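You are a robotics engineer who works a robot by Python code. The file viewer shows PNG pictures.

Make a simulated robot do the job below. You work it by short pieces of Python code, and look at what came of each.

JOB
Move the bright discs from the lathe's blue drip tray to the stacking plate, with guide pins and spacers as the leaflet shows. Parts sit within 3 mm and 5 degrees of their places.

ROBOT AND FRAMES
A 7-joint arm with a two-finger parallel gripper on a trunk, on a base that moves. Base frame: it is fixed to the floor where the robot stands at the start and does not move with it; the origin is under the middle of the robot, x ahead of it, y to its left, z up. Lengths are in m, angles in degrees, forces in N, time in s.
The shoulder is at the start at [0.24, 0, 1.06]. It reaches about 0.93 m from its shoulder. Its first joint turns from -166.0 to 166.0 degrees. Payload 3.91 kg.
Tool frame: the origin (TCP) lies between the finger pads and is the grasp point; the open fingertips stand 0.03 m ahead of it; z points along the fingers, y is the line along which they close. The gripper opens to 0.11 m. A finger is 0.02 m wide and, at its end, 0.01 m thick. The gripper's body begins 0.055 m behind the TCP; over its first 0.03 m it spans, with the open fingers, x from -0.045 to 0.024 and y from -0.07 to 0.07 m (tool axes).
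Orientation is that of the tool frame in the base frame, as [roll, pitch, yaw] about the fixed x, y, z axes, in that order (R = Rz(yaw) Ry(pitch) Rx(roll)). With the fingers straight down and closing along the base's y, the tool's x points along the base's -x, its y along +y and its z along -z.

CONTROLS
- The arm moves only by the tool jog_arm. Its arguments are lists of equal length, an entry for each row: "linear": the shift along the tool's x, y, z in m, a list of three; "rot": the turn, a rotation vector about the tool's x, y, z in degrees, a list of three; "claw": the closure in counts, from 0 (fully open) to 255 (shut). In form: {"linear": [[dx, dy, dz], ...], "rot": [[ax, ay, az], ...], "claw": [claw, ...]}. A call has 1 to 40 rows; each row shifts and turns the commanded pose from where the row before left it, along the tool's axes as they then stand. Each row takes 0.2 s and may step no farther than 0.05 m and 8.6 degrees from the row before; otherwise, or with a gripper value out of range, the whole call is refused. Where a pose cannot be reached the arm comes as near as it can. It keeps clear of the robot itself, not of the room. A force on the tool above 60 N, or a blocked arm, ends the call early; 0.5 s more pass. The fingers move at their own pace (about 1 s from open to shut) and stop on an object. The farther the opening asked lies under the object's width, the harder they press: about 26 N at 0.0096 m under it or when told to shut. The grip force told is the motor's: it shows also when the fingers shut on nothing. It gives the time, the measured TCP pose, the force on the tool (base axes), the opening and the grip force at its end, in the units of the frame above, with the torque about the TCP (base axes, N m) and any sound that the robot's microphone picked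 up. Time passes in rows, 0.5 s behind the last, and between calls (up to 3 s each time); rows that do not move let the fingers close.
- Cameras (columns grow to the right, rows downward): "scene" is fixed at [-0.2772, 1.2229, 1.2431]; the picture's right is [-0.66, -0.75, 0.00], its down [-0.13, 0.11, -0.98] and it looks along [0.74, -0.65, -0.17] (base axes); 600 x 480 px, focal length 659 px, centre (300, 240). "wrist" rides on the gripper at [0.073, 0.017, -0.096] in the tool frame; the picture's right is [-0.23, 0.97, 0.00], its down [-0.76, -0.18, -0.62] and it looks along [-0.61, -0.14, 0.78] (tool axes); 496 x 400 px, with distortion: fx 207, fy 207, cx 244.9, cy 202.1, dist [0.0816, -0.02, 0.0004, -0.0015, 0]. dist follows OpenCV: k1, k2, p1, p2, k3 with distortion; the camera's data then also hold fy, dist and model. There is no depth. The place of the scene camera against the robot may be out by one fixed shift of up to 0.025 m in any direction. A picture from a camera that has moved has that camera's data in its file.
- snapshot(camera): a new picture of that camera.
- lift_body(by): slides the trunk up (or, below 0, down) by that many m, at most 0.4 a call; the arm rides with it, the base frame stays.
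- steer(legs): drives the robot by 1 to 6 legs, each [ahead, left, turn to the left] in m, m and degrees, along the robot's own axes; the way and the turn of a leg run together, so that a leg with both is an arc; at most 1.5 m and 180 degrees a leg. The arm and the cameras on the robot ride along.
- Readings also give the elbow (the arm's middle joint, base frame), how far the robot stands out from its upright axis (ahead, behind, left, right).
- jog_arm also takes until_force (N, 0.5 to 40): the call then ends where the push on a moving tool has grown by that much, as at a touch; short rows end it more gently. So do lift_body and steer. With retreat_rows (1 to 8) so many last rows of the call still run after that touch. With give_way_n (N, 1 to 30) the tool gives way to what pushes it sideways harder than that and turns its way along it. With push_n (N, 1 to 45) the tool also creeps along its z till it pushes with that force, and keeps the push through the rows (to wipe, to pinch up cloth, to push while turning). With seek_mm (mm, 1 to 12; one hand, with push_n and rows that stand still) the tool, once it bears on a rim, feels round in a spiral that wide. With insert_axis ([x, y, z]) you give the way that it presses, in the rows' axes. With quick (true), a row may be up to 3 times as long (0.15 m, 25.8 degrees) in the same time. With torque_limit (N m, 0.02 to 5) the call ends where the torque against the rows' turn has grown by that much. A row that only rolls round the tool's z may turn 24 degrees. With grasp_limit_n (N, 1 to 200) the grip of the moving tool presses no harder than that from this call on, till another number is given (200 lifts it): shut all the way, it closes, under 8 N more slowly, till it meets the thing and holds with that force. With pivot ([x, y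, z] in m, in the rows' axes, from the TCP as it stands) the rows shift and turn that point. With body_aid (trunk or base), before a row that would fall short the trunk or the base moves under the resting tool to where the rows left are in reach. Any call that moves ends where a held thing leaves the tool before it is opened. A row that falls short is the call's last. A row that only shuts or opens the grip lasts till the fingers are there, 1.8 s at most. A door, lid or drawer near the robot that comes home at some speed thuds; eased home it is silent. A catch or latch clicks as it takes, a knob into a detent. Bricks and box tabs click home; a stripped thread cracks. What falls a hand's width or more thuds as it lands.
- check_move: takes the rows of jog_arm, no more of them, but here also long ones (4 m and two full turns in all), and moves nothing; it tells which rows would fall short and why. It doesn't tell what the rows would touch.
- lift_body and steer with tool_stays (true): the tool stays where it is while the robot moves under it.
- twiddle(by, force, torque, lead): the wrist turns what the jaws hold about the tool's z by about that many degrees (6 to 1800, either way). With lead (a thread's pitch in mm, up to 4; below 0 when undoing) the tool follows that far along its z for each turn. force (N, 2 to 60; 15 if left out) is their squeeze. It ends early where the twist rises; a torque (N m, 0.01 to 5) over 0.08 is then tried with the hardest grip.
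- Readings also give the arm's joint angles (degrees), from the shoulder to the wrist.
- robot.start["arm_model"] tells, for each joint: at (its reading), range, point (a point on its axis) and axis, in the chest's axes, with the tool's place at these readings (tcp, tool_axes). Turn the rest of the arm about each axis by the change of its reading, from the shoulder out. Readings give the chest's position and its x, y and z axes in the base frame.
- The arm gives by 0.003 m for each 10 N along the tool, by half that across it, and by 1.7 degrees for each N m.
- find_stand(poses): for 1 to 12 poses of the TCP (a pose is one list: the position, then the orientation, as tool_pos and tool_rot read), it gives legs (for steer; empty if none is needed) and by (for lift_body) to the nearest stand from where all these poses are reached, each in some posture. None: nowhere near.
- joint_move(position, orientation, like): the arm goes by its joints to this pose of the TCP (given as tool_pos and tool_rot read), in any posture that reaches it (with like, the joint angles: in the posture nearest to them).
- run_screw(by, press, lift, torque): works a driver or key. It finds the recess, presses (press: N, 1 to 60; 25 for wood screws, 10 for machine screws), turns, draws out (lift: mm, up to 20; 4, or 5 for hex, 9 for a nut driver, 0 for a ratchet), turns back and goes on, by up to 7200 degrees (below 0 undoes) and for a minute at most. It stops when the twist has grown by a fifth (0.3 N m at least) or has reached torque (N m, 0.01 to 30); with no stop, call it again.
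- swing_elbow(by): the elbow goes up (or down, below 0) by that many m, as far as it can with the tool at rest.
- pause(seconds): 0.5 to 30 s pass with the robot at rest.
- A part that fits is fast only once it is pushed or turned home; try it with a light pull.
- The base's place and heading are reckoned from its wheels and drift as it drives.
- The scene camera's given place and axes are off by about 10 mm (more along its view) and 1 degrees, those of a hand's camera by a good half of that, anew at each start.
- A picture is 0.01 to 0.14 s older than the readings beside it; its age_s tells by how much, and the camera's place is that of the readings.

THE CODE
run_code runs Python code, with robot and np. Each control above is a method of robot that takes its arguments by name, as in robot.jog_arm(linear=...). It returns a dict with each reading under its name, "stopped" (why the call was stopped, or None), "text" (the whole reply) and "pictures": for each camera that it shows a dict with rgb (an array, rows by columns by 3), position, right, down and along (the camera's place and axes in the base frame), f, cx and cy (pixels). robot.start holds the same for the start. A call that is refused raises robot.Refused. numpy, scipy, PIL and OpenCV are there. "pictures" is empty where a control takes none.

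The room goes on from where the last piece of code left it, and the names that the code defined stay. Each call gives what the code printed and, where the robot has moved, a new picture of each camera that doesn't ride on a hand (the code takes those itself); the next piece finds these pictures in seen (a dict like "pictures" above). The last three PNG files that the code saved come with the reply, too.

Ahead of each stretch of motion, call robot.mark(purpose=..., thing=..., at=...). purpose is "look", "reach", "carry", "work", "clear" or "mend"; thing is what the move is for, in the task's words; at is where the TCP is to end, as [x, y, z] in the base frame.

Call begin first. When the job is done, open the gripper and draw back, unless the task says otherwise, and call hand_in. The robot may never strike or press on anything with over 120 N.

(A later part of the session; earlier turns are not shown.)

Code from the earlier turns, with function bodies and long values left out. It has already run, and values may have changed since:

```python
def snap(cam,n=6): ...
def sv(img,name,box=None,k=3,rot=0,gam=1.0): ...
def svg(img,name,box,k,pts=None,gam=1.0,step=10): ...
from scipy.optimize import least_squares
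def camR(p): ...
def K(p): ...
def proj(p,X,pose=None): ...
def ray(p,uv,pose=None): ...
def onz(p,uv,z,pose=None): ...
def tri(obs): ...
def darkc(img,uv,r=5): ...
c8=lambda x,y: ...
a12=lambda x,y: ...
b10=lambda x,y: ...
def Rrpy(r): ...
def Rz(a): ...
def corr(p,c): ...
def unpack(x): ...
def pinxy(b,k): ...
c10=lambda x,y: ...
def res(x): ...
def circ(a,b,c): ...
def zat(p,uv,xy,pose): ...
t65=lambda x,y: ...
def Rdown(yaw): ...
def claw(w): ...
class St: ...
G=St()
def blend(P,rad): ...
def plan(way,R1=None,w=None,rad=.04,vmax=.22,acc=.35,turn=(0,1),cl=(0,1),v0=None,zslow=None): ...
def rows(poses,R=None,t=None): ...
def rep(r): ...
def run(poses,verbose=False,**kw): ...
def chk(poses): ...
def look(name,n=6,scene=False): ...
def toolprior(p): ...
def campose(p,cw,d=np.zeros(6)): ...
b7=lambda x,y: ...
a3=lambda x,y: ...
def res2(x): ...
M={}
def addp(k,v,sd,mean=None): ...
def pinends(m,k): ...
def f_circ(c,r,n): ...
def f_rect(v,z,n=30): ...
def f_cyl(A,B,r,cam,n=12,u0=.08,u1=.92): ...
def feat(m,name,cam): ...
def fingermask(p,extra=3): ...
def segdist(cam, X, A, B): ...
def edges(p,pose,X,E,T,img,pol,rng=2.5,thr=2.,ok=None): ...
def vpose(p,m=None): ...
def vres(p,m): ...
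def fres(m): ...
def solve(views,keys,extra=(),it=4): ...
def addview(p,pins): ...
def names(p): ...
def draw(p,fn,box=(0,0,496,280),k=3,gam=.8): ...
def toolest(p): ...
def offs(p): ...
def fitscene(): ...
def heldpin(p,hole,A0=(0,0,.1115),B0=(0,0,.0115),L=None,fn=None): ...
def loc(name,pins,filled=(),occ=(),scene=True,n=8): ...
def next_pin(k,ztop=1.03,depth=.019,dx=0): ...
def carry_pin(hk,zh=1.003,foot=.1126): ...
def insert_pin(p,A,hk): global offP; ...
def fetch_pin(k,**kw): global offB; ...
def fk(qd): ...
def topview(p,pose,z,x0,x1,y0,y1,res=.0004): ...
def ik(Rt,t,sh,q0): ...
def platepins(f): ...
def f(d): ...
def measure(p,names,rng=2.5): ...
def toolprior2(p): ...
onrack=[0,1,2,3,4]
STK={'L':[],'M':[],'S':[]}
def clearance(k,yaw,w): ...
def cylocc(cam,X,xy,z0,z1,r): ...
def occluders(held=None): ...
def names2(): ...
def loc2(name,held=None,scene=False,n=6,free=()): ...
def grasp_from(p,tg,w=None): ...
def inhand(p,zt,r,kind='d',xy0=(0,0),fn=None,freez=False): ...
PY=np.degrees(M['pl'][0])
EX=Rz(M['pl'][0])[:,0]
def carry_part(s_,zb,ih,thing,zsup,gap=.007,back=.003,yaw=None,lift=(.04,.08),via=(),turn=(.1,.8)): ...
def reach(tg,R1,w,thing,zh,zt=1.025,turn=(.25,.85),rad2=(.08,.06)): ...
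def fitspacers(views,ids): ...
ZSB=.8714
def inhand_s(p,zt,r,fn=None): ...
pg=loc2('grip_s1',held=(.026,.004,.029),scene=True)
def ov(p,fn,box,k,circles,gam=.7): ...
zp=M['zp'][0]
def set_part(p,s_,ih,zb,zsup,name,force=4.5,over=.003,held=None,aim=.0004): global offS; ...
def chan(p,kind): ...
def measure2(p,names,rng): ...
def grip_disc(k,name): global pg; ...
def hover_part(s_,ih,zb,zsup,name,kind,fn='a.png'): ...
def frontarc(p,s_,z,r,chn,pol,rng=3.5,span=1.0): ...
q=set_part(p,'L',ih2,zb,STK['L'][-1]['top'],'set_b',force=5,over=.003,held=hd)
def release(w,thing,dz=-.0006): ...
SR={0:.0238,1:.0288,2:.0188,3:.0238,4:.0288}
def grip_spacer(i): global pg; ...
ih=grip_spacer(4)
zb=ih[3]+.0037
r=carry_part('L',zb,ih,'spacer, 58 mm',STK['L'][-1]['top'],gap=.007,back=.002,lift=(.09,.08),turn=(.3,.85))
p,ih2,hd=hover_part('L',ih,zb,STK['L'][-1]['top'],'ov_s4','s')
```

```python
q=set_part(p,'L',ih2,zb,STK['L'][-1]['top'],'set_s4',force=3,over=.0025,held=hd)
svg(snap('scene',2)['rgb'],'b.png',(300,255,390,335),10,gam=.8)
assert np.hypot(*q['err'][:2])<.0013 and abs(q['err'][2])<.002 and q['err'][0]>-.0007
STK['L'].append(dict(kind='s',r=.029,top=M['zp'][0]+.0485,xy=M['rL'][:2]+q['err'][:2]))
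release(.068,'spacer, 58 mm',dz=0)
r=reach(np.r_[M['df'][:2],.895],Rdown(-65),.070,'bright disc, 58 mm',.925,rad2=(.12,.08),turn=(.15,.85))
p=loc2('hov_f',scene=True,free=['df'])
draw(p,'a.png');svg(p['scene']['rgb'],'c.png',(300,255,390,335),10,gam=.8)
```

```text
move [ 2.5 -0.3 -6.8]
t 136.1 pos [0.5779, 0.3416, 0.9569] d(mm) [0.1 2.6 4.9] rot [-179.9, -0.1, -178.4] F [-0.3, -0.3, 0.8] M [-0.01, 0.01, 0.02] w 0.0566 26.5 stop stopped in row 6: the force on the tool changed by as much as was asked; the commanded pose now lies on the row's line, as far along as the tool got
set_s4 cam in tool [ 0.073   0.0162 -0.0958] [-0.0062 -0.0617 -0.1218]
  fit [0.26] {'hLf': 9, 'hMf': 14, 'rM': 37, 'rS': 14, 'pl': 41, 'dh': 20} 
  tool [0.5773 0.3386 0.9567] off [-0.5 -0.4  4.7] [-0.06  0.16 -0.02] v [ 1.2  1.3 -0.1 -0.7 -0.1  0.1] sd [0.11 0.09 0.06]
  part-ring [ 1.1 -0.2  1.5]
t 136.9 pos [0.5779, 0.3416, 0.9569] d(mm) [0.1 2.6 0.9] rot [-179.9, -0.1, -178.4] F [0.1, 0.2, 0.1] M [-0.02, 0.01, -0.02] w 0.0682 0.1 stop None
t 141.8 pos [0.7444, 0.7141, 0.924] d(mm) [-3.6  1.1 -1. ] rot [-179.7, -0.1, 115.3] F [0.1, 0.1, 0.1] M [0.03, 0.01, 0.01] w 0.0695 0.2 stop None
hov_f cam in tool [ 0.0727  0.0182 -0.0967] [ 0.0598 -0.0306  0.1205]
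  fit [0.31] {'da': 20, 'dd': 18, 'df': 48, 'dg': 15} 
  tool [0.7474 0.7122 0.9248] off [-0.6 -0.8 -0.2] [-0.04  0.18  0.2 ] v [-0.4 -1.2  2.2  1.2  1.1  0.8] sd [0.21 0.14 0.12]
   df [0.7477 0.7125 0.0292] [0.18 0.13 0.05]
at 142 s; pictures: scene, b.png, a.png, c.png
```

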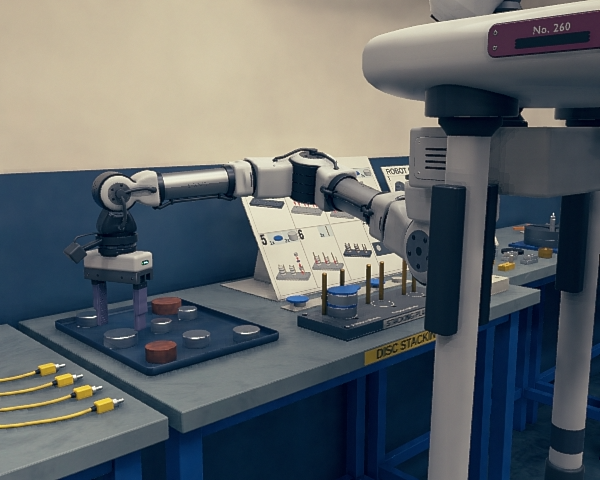

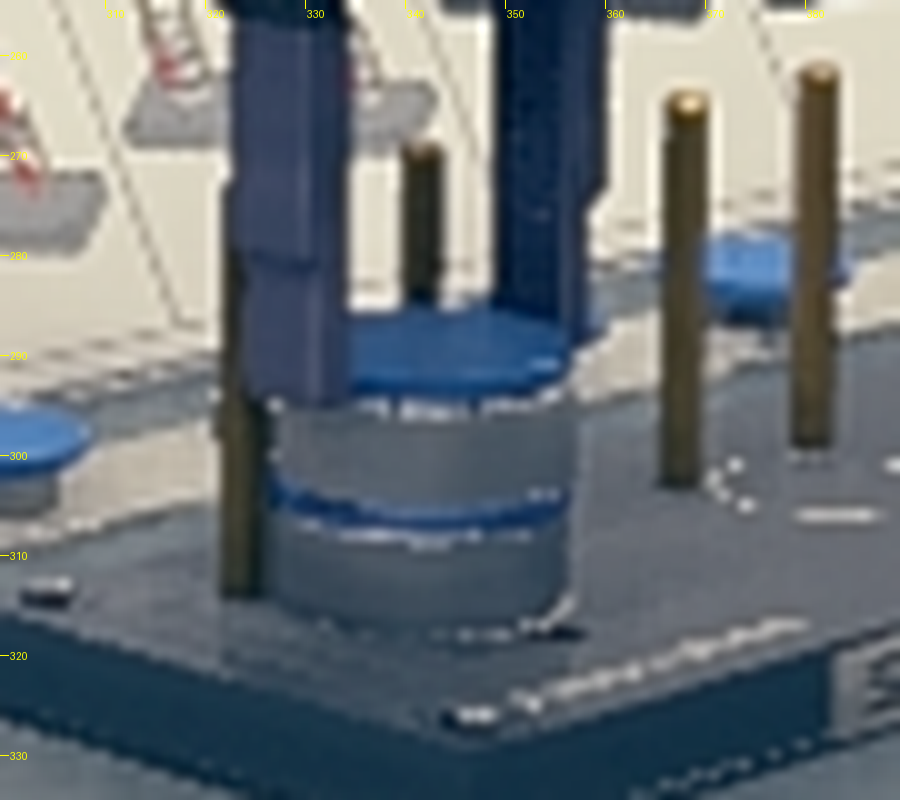

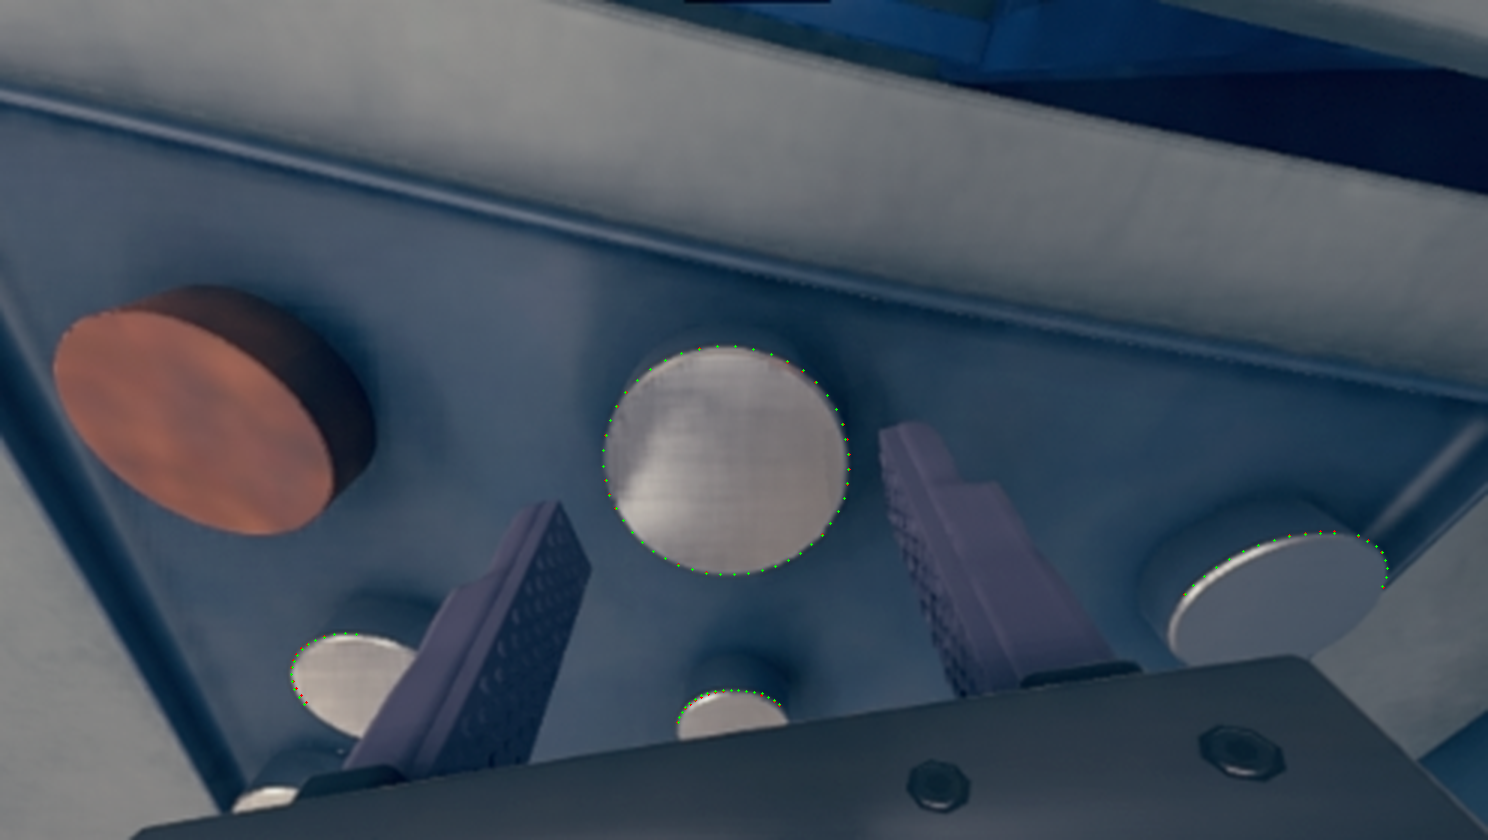

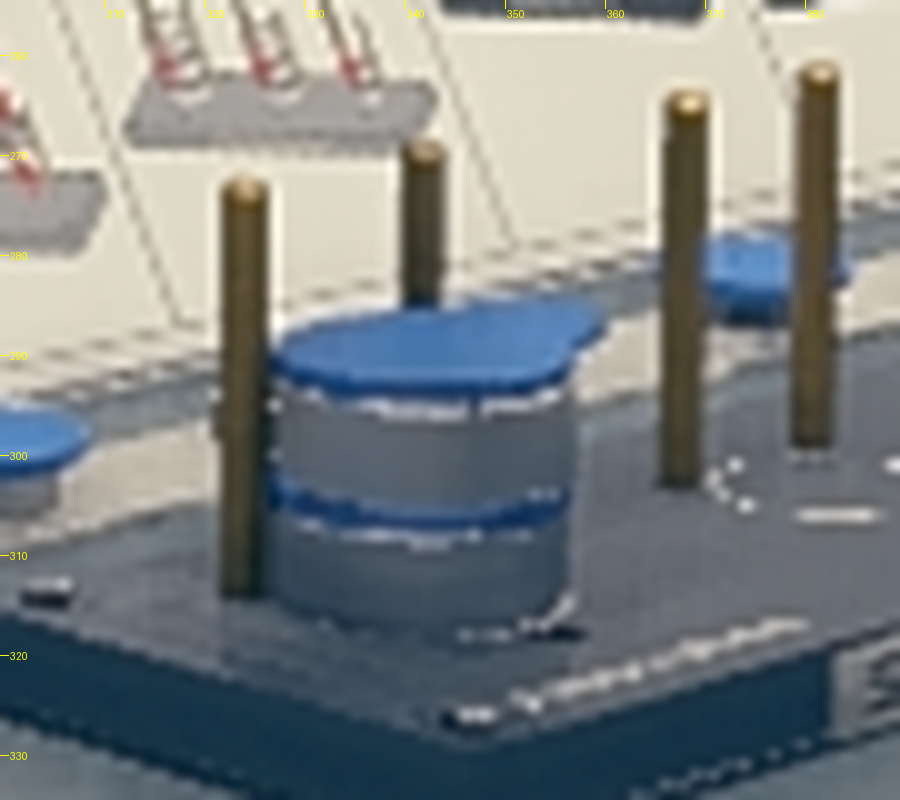

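```python
TOPS=[.021,.025,.046,.050,.071]
for i,l in enumerate(STK['L']): l['top']=M['zp'][0]+TOPS[i]
r=grasp_from(p,np.r_[M['df'][:2],.8955])
ih=grip_disc('f','grip_f');zb=ih[3]+.019
r=carry_part('L',zb,ih,'bright disc, 58 mm',STK['L'][-1]['top'],gap=.006,back=.002,lift=(.1,.14))
p,ih2,hd=hover_part('L',ih,zb,STK['L'][-1]['top'],'ov_f','d')
print('spacer offset',frontarc(p,'L',M['zp'][0]+.0463,.0288,'br',-1,span=.7))
```

```text
t 144.0 pos [0.7458, 0.7164, 0.8938] d(mm) [-2.3  3.4 -1.9] rot [-179.9, 0.0, 115.1] F [0.7, 0.3, -0.2] M [-0.03, 0.01, -0.01] w 0.0571 26.4 stop None
grip_f cam in tool [ 0.0732  0.0156 -0.0975] [ 0.146  -0.0222 -0.1467]
  fit [0.75] {'da': 8, 'dg': 15} 
  tool [0.7467 0.7138 0.8944] off [-1.5  0.7 -1.3] [0.01 0.13 0.12] v [0.  0.4 2.5 0.4 0.7 0.1] sd [0.32 0.33 0.23]
  in hand (mm) x,y,r,z [-1.63 -0.15 29.01 13.96] n 51 med 0.16
t 149.0 pos [0.5721, 0.3419, 0.9672] d(mm) [-2.2  2.8 -0.4] rot [-179.7, 0.0, -178.5] F [-0.3, 0.3, -4.3] M [-0.01, -0.02, -0.02] w 0.0571 25.9 stop None
ov_f cam in tool [ 0.0714  0.0161 -0.0966] [ 0.0686  0.0078 -0.138 ]
  fit [0.29] {'hLf': 8, 'hMf': 14, 'rM': 37, 'rS': 22, 'pl': 44, 'dh': 27} 
  tool [0.5725 0.3395 0.9675] off [-1.8  0.4 -0. ] [-0.22  0.05 -0.08] v [ 1.4  0.8  0.3 -0.5  0.5  0.3] sd [0.12 0.09 0.07]
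  in hand (mm) x,y,r,z [-1.66 -0.08 28.96 13.96] n 51 med 0.18
part-ring [-2.9435  0.705   5.2005]
spacer offset (array([ 0.6, -0.3]), 15)
at 149 s; pictures: scene, a.png, c.png
```

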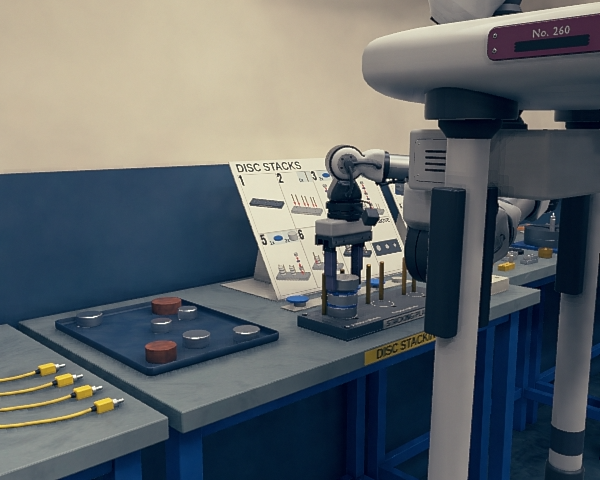

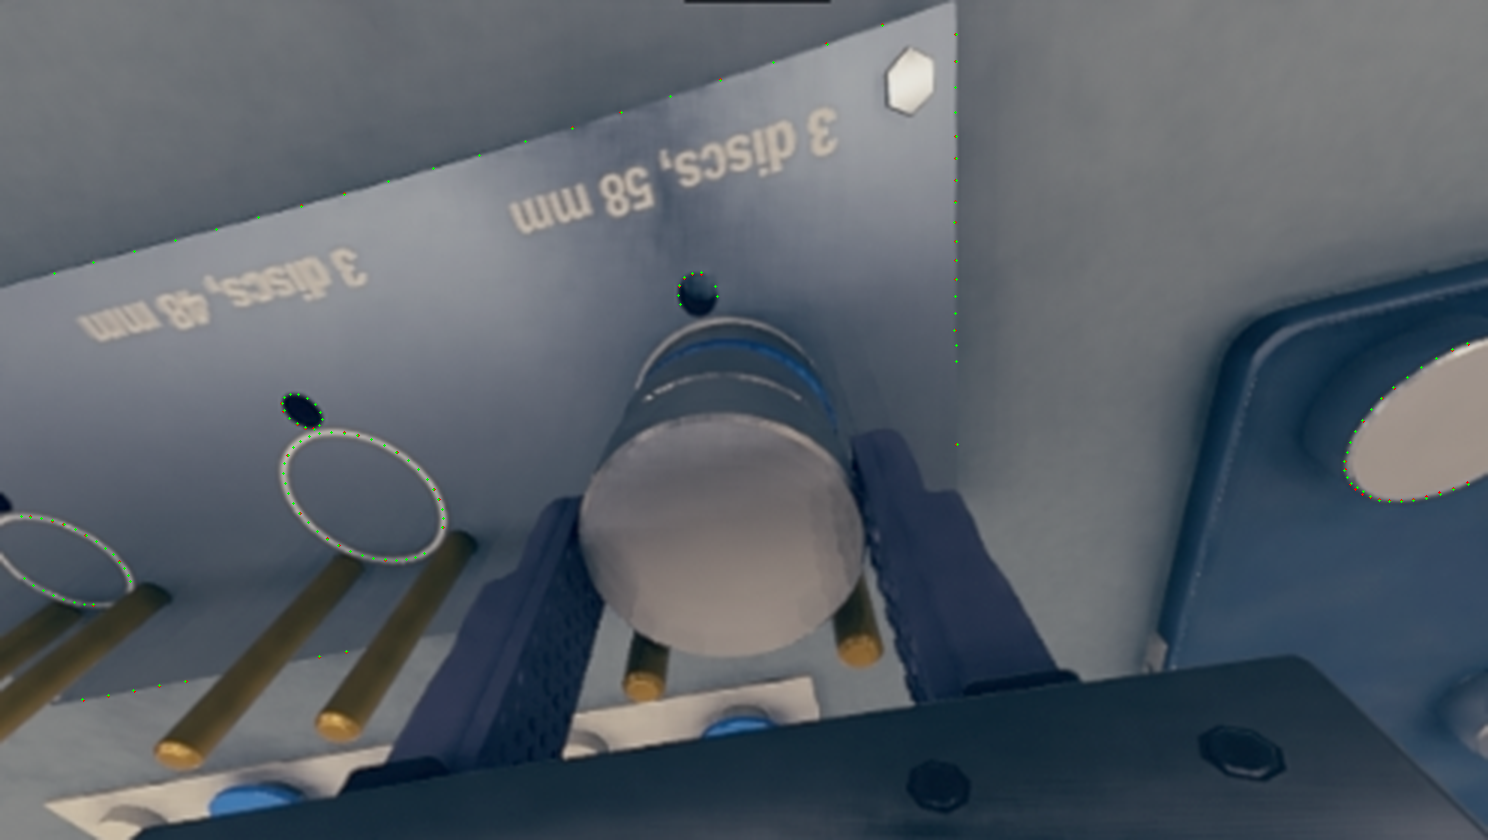

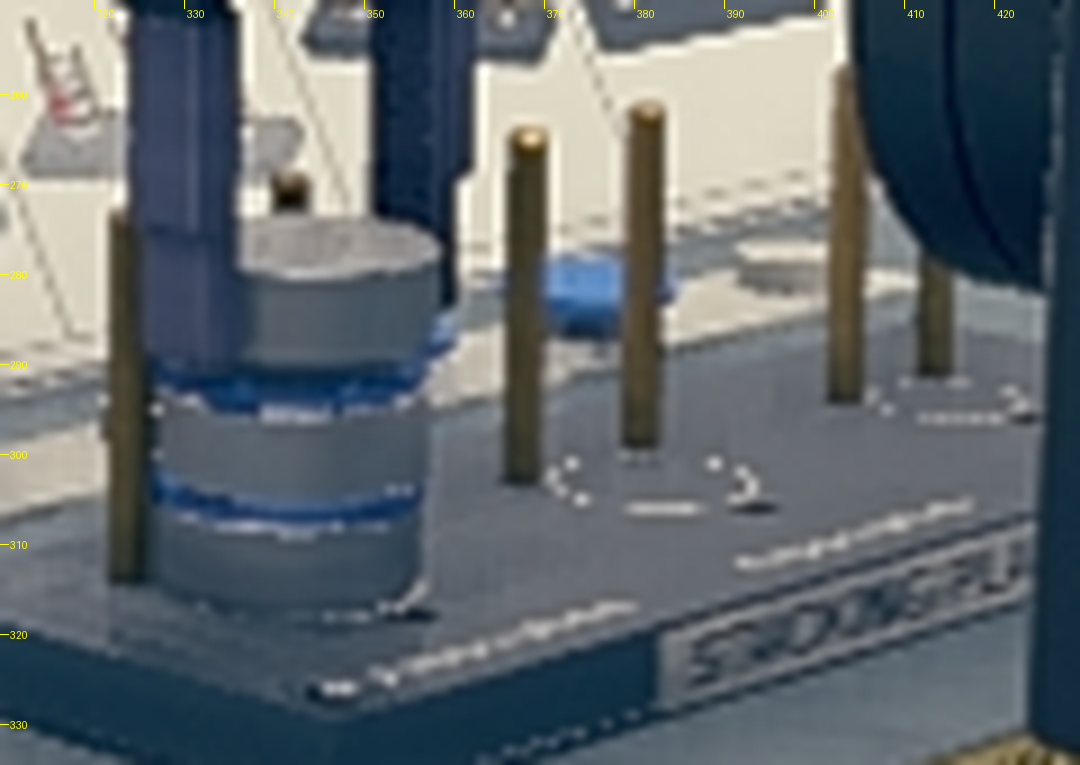

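```python
def finish_part(p,s_,ih2,zb,name,kind,hd,thing):
    zsup=STK[s_][-1]['top'] if STK[s_] else M['zp'][0]
    q=set_part(p,s_,ih2,zb,zsup,name,force={'L':5,'M':4,'S':3.5}[s_] if kind=='d' else 3,over=.003 if kind=='d' else .002,held=hd)
    svg(snap('scene',2)['rgb'],'b.png',(310,250,430,335),9,gam=.8)
    assert np.hypot(*q['err'][:2])<.0016 and -.0012<q['err'][2]<.002 and q['err'][0]>-.0007,q['err']
    STK[s_].append(dict(kind=kind,r=ih2[2],top=M['zp'][0]+TOPS[len(STK[s_])],xy=M['r'+s_][:2]+q['err'][:2]))
    release(2*ih2[2]+.010,thing,dz=-.0006 if kind=='d' else 0)
    return q
def reach_grip(tg,R1,w,thing,zt=1.025,turn=(.25,.8),rad2=(.1,.07),off=np.array([-.0008,-.0003,0])):
    robot.mark(purpose='reach',thing=thing,at=list(tg));c=tg-off
    pl=plan([np.r_[G.t[:2],zt],np.r_[c[:2],zt],c],R1=R1,w=w,rad=[(.027,.06),rad2],turn=turn,cl=(turn[0],.7),v0=(.015,.08),zslow=(.03,.06))
    t=chk(pl);assert t.startswith('every row'),t
    return run(pl+[(pl[-1][0],pl[-1][1],255)])
q=finish_part(p,'L',ih2,zb,'set_f','d',hd,'bright disc, 58 mm')
r=reach_grip(np.r_[M['dg'][:2]-EX[:2]*.001,.8955],Rdown(PY),.062,'bright disc, 48 mm')
ih=grip_disc('g','grip_g');zb=ih[3]+.019
r=carry_part('M',zb,ih,'bright disc, 48 mm',M['zp'][0],gap=.006,back=.002,lift=(.1,.1))
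p,ih2,hd=hover_part('M',ih,zb,M['zp'][0],'ov_g','d')
```

```text
move [ 3.  -0.1 -5.2]
t 151.5 pos [0.5751, 0.3412, 0.9613] d(mm) [-2.2  2.2  1.4] rot [-179.7, 0.0, -178.5] F [0.5, -0.3, -1.7] M [0.0, 0.0, 0.0] w 0.0571 25.9 stop stopped in row 8: the force on the tool changed by as much as was asked; the commanded pose now lies on the row's line, as far along as the tool got
set_f cam in tool [ 0.0727  0.0181 -0.0983] [ 0.1137  0.0168 -0.0947]
  fit [0.27] {'hLf': 9, 'hMf': 14, 'rM': 37, 'rS': 18, 'pl': 40, 'dh': 22} 
  tool [0.5757 0.3389 0.9621] off [-1.6 -0.1  2.2] [-0.23  0.05 -0.1 ] v [ 0.8  0.4  0.1  0.4 -0.4 -0.1] sd [0.12 0.09 0.06]
  part-ring [ 0.3  0.1 -0.2]
t 152.3 pos [0.5764, 0.3433, 0.9612] d(mm) [-0.9  4.3 -0.3] rot [-179.7, 0.0, -178.5] F [-0.2, 0.6, 0.4] M [-0.01, 0.01, -0.01] w 0.0685 0.0 stop None
t 157.6 pos [0.655, 0.6198, 0.8961] d(mm) [-2.2  2.6  0.6] rot [180.0, -0.2, -178.4] F [-0.5, 0.6, -0.4] M [0.02, -0.01, 0.03] w 0.0472 25.6 stop None
grip_g cam in tool [ 0.0727  0.0172 -0.0972] [ 0.0675 -0.1209 -0.0549]
  fit [0.45] {'dh': 48} 
  tool [0.6565 0.6166 0.896 ] off [-0.7 -0.6  0.5] [ 0.05  0.28 -0.04] v [ 1.3  1.1  0.4  0.6 -0.6 -0.5] sd [0.2  0.17 0.22]
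  in hand (mm) x,y,r,z [-0.72 -0.1  23.99 15.68] n 49 med 0.24
t 162.7 pos [0.5764, 0.2206, 0.9211] d(mm) [-2.2  1.7  1.4] rot [180.0, -0.2, -178.4] F [0.1, -0.1, -2.4] M [-0.02, 0.0, 0.01] w 0.0472 25.7 stop None
ov_g cam in tool [ 0.0724  0.0171 -0.0949] [-0.0034 -0.0661 -0.0352]
  fit [0.32] {'hLf': 10, 'hMf': 7, 'hSf': 14, 'rS': 37, 'pl': 35} 
  tool [0.5764 0.218  0.9198] off [-2.2 -0.8  0.1] [ 0.01  0.22 -0.16] v [ 0.2  0.7 -1.9 -0.1 -0.2 -0.6] sd [0.07 0.1  0.05]
  in hand (mm) x,y,r,z [-0.76 -0.14 23.98 15.68] n 50 med 0.21
part-ring [-3.0787 -0.6708  5.7178]
at 163 s; pictures: scene, b.png, a.png, c.png
```

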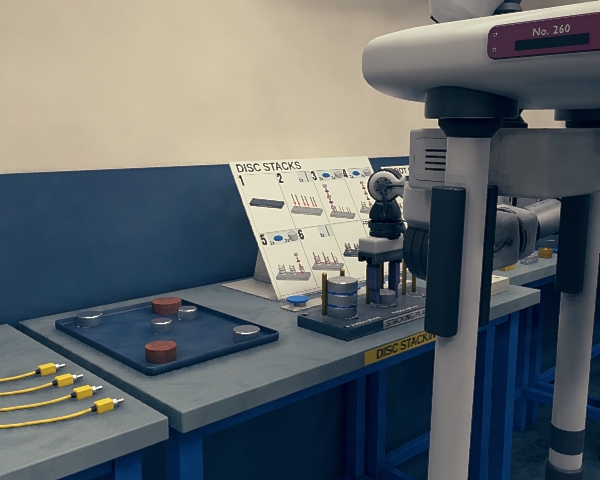

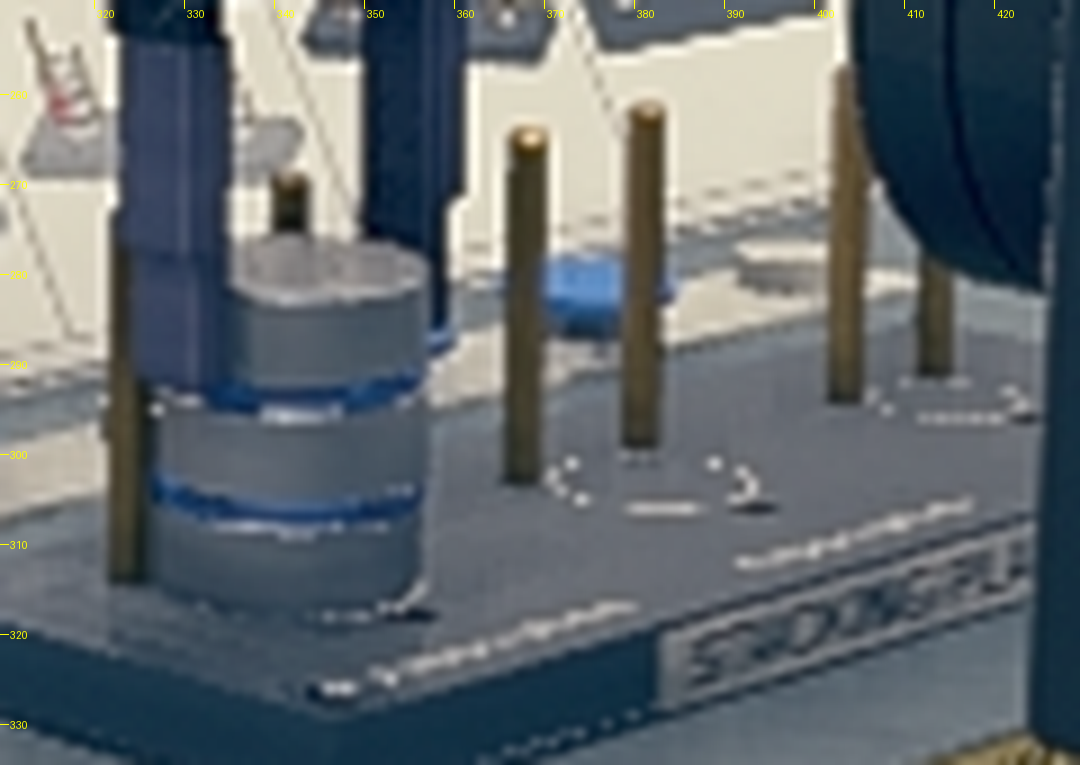

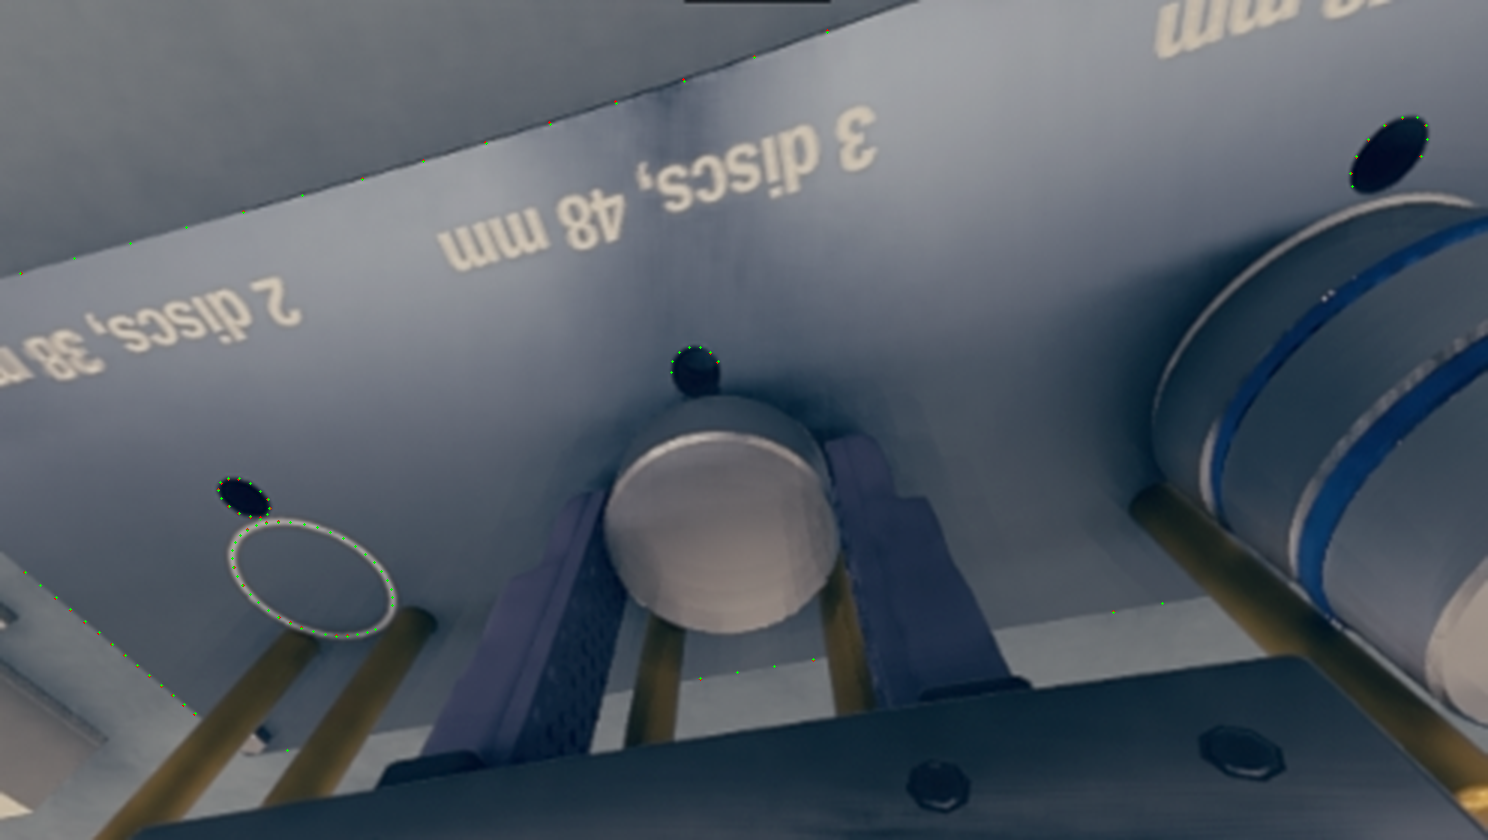

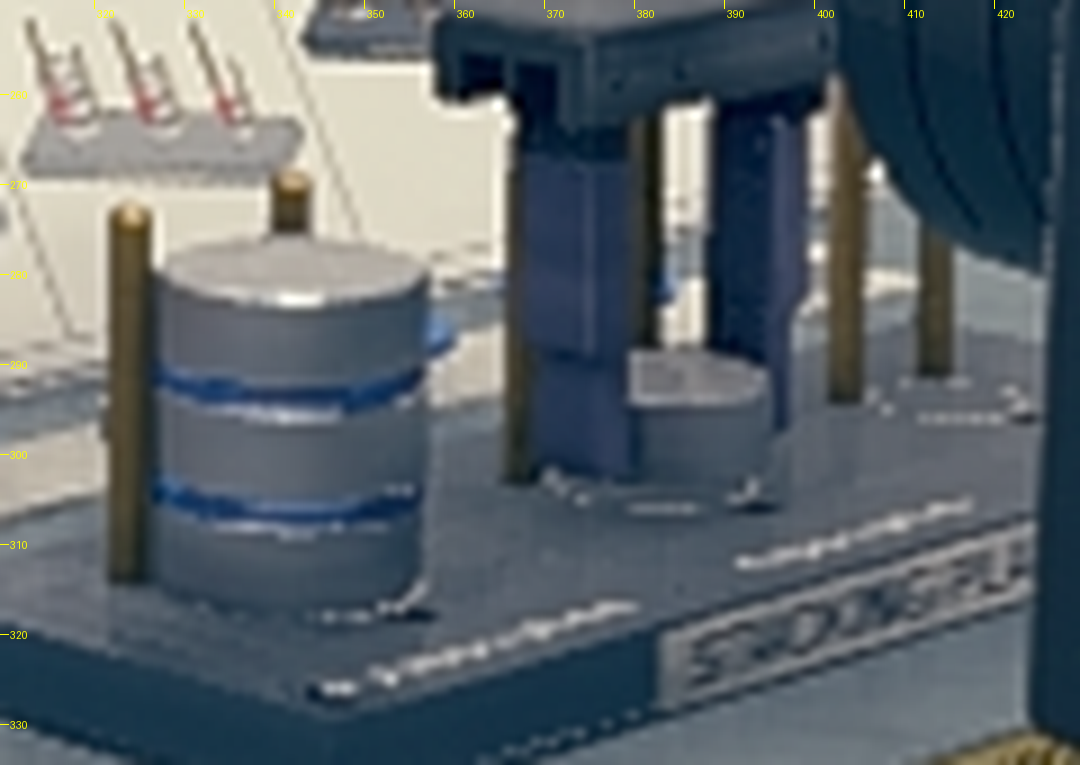

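```python
offT=np.array([-.0021,-.0006])
q=finish_part(p,'M',ih2,zb,'set_g','d',hd,'bright disc, 48 mm')
r=reach(np.r_[M['s0'][:2],.902],Rdown(PY),.060,'spacer, 48 mm',.916,rad2=(.06,.05))
p=loc2('hov_s0',scene=True,n=8)
draw(p,'a.png');svg(p['scene']['rgb'],'c.png',(280,250,430,335),8,gam=.8)
```

```text
move [ 3.4  0.5 -5.7]
t 164.8 pos [0.5802, 0.2238, 0.914] d(mm) [-1.8  4.4  2.5] rot [-179.9, -0.2, -178.4] F [-0.8, -0.4, -3.2] M [-0.02, 0.01, 0.01] w 0.0472 26.9 stop stopped in row 8: the force on the tool changed by as much as was asked; the commanded pose now lies on the row's line, as far along as the tool got
set_g cam in tool [ 0.0726  0.0162 -0.0973] [ 0.11   -0.0864  0.0908]
  fit [0.32] {'hLf': 9, 'hMf': 9, 'hSf': 14, 'rS': 37, 'pl': 28} 
  tool [0.5803 0.2197 0.9142] off [-1.7  0.3  2.7] [-0.04  0.27 -0.2 ] v [ 0.4  0.8 -1.5  0.1 -1.2 -0.2] sd [0.06 0.09 0.05]
  part-ring [0.8 1.  0.1]
t 165.9 pos [0.5809, 0.2217, 0.9132] d(mm) [-1.1  2.3 -0.3] rot [180.0, -0.2, -178.4] F [0.5, -0.4, -0.4] M [-0.02, 0.04, 0.01] w 0.0571 0.1 stop None
t 169.6 pos [0.7354, 0.3139, 0.9155] d(mm) [-2.3  2.8 -0.5] rot [-180.0, 0.0, -178.5] F [-0.1, 0.2, -0.9] M [0.01, 0.02, -0.01] w 0.0593 0.1 stop None
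hov_s0 cam in tool [ 0.0728  0.0165 -0.0967] [ 0.0629 -0.0543  0.0041]
  fit [0.23] {'s0': 23, 's2': 13} 
  tool [0.7354 0.3101 0.9151] off [-2.3 -1.  -0.9] [-0.01  0.01 -0.26] v [-0.5 -0.  -1.6 -0.2 -0.7 -0.5] sd [0.22 0.1  0.25]
at 170 s; pictures: scene, b.png, a.png, c.png
```

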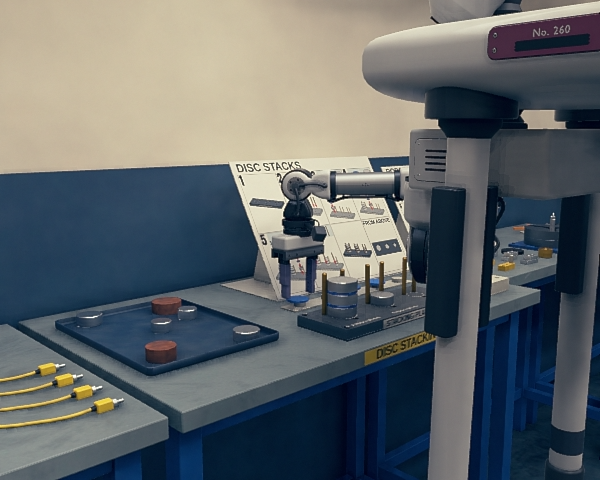

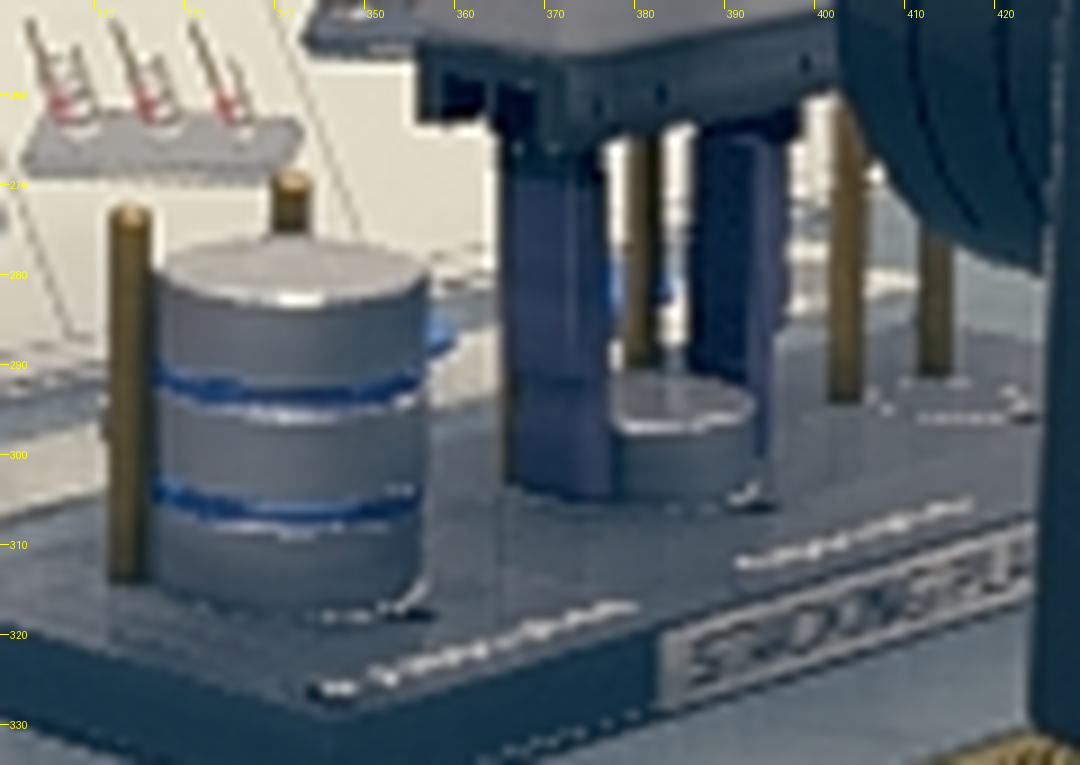

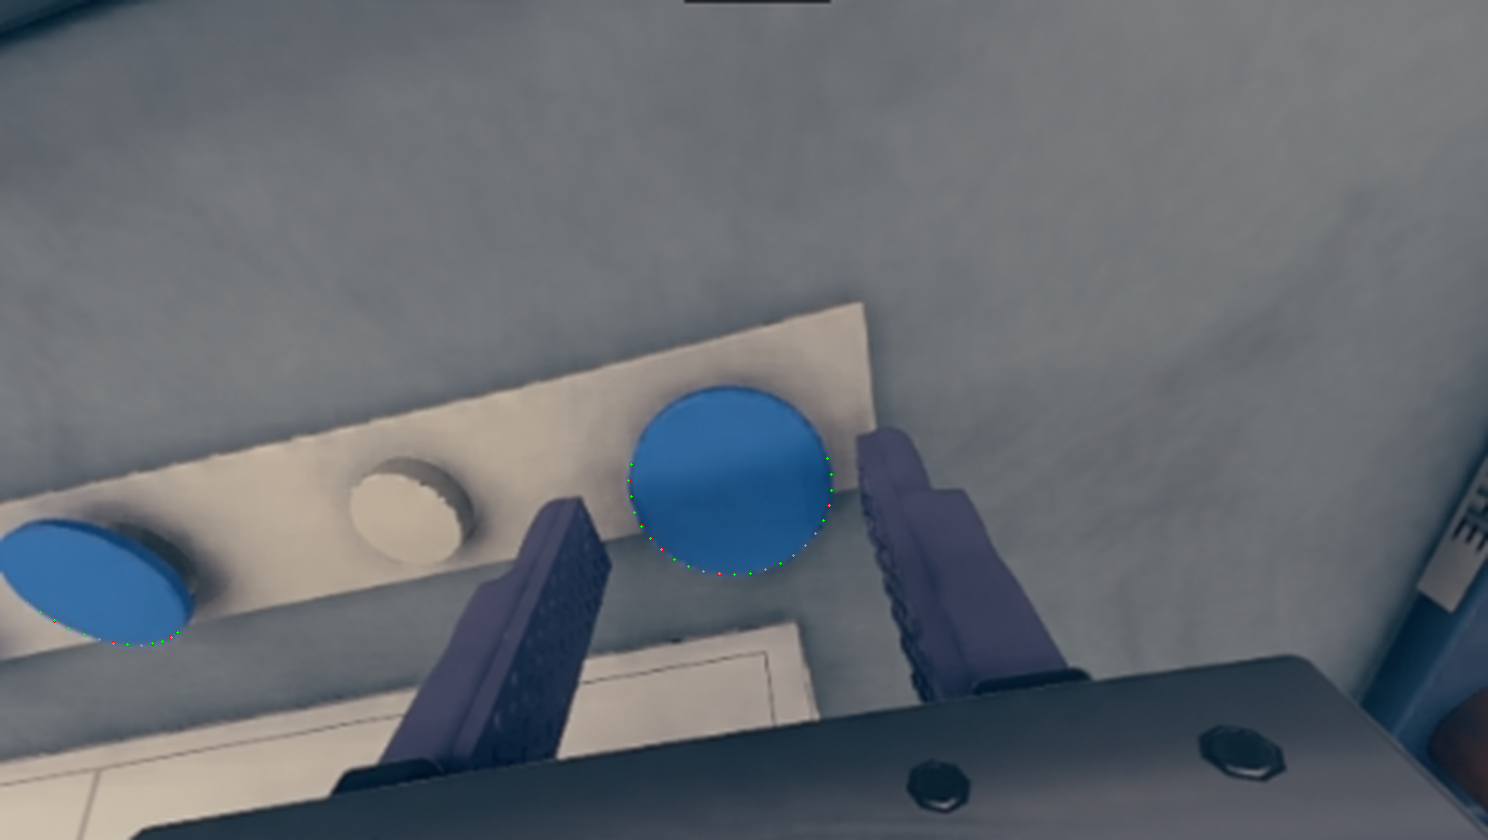

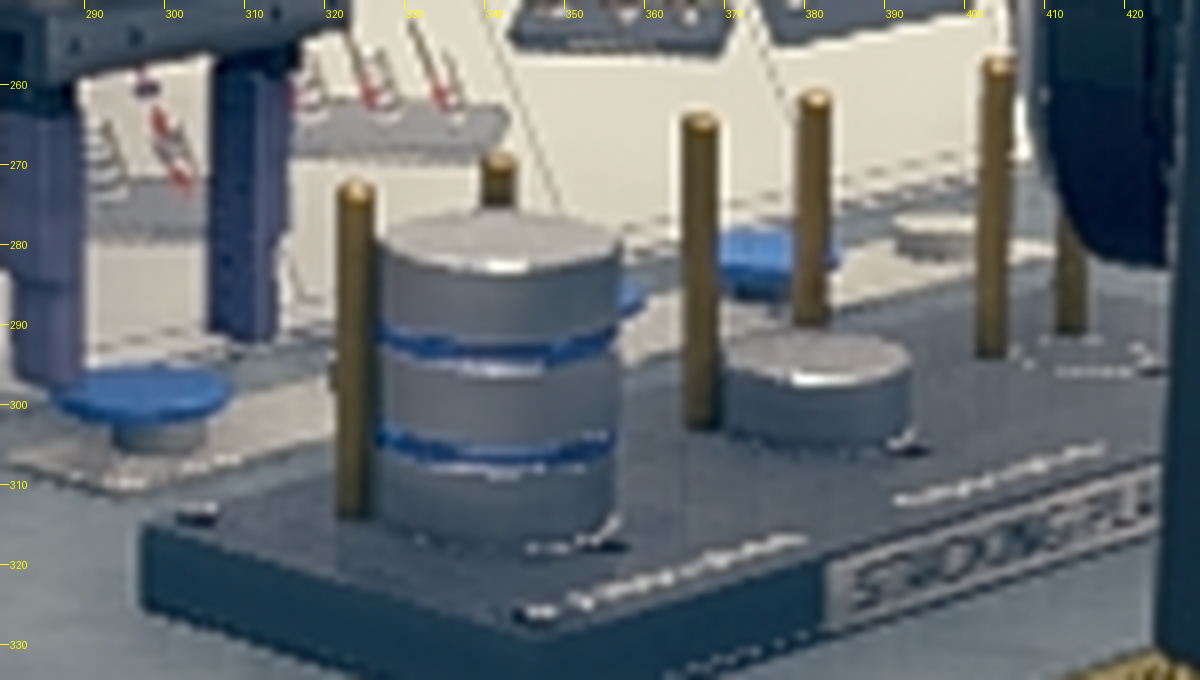

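```python
r=grasp_from(p,np.r_[M['s0'][:2]-EX[:2]*.0005,ZSB+.0303])
ih=grip_spacer(0);zb=ih[3]+.0037
assert .025<ih[3]<.028
offS=np.array([-.0018,0,.0004])
r=carry_part('M',zb,ih,'spacer, 48 mm',STK['M'][-1]['top'],gap=.006,back=.002,lift=(.09,.06))
p,ih2,hd=hover_part('M',ih,zb,STK['M'][-1]['top'],'ov_s0','s')
```

```text
t 171.8 pos [0.7384, 0.3145, 0.9028] d(mm) [-0.4  2.8  0.2] rot [-179.9, 0.0, -178.5] F [0.0, -0.6, 1.2] M [0.0, 0.0, -0.02] w 0.0464 26.1 stop None
grip_s0 cam in tool [ 0.0727  0.0159 -0.096 ] [ 0.08    0.0166 -0.0389]
  fit [0.17] {'s2': 8} 
  tool [0.7374 0.3117 0.9017] off [-1.5 -0.1 -0.8] [-0.02  0.02 -0.2 ] v [ 0.7  0.1 -1.2 -1.2  0.5 -0.8] sd [0.49 0.75 0.49]
  in hand (mm) x,y,z [-0.4  -0.29 26.66] n 52 med 0.19
t 175.6 pos [0.5787, 0.2218, 0.9349] d(mm) [-0.8  3.  -1.4] rot [-179.9, 0.0, -178.5] F [-0.3, 0.1, 0.1] M [0.0, 0.0, 0.0] w 0.0464 25.8 stop None
ov_s0 cam in tool [ 0.0724  0.0171 -0.0982] [ 0.0158  0.0484 -0.0668]
  fit [0.29] {'hLf': 9, 'hMf': 11, 'hSf': 14, 'rS': 37, 'pl': 36, 'bl': 4} 
  tool [0.5786 0.2197 0.9362] off [-0.9  0.9 -0.1] [-0.08  0.   -0.26] v [-0.3  0.3 -2.7 -0.3  0.2  0.4] sd [0.09 0.09 0.07]
  in hand (mm) x,y,z [-0.53 -0.38 26.7 ] n 52 med 0.53
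part-ring [-1.0215  0.6988  5.4772]
at 176 s; pictures: scene, b.png, a.png, c.png
```

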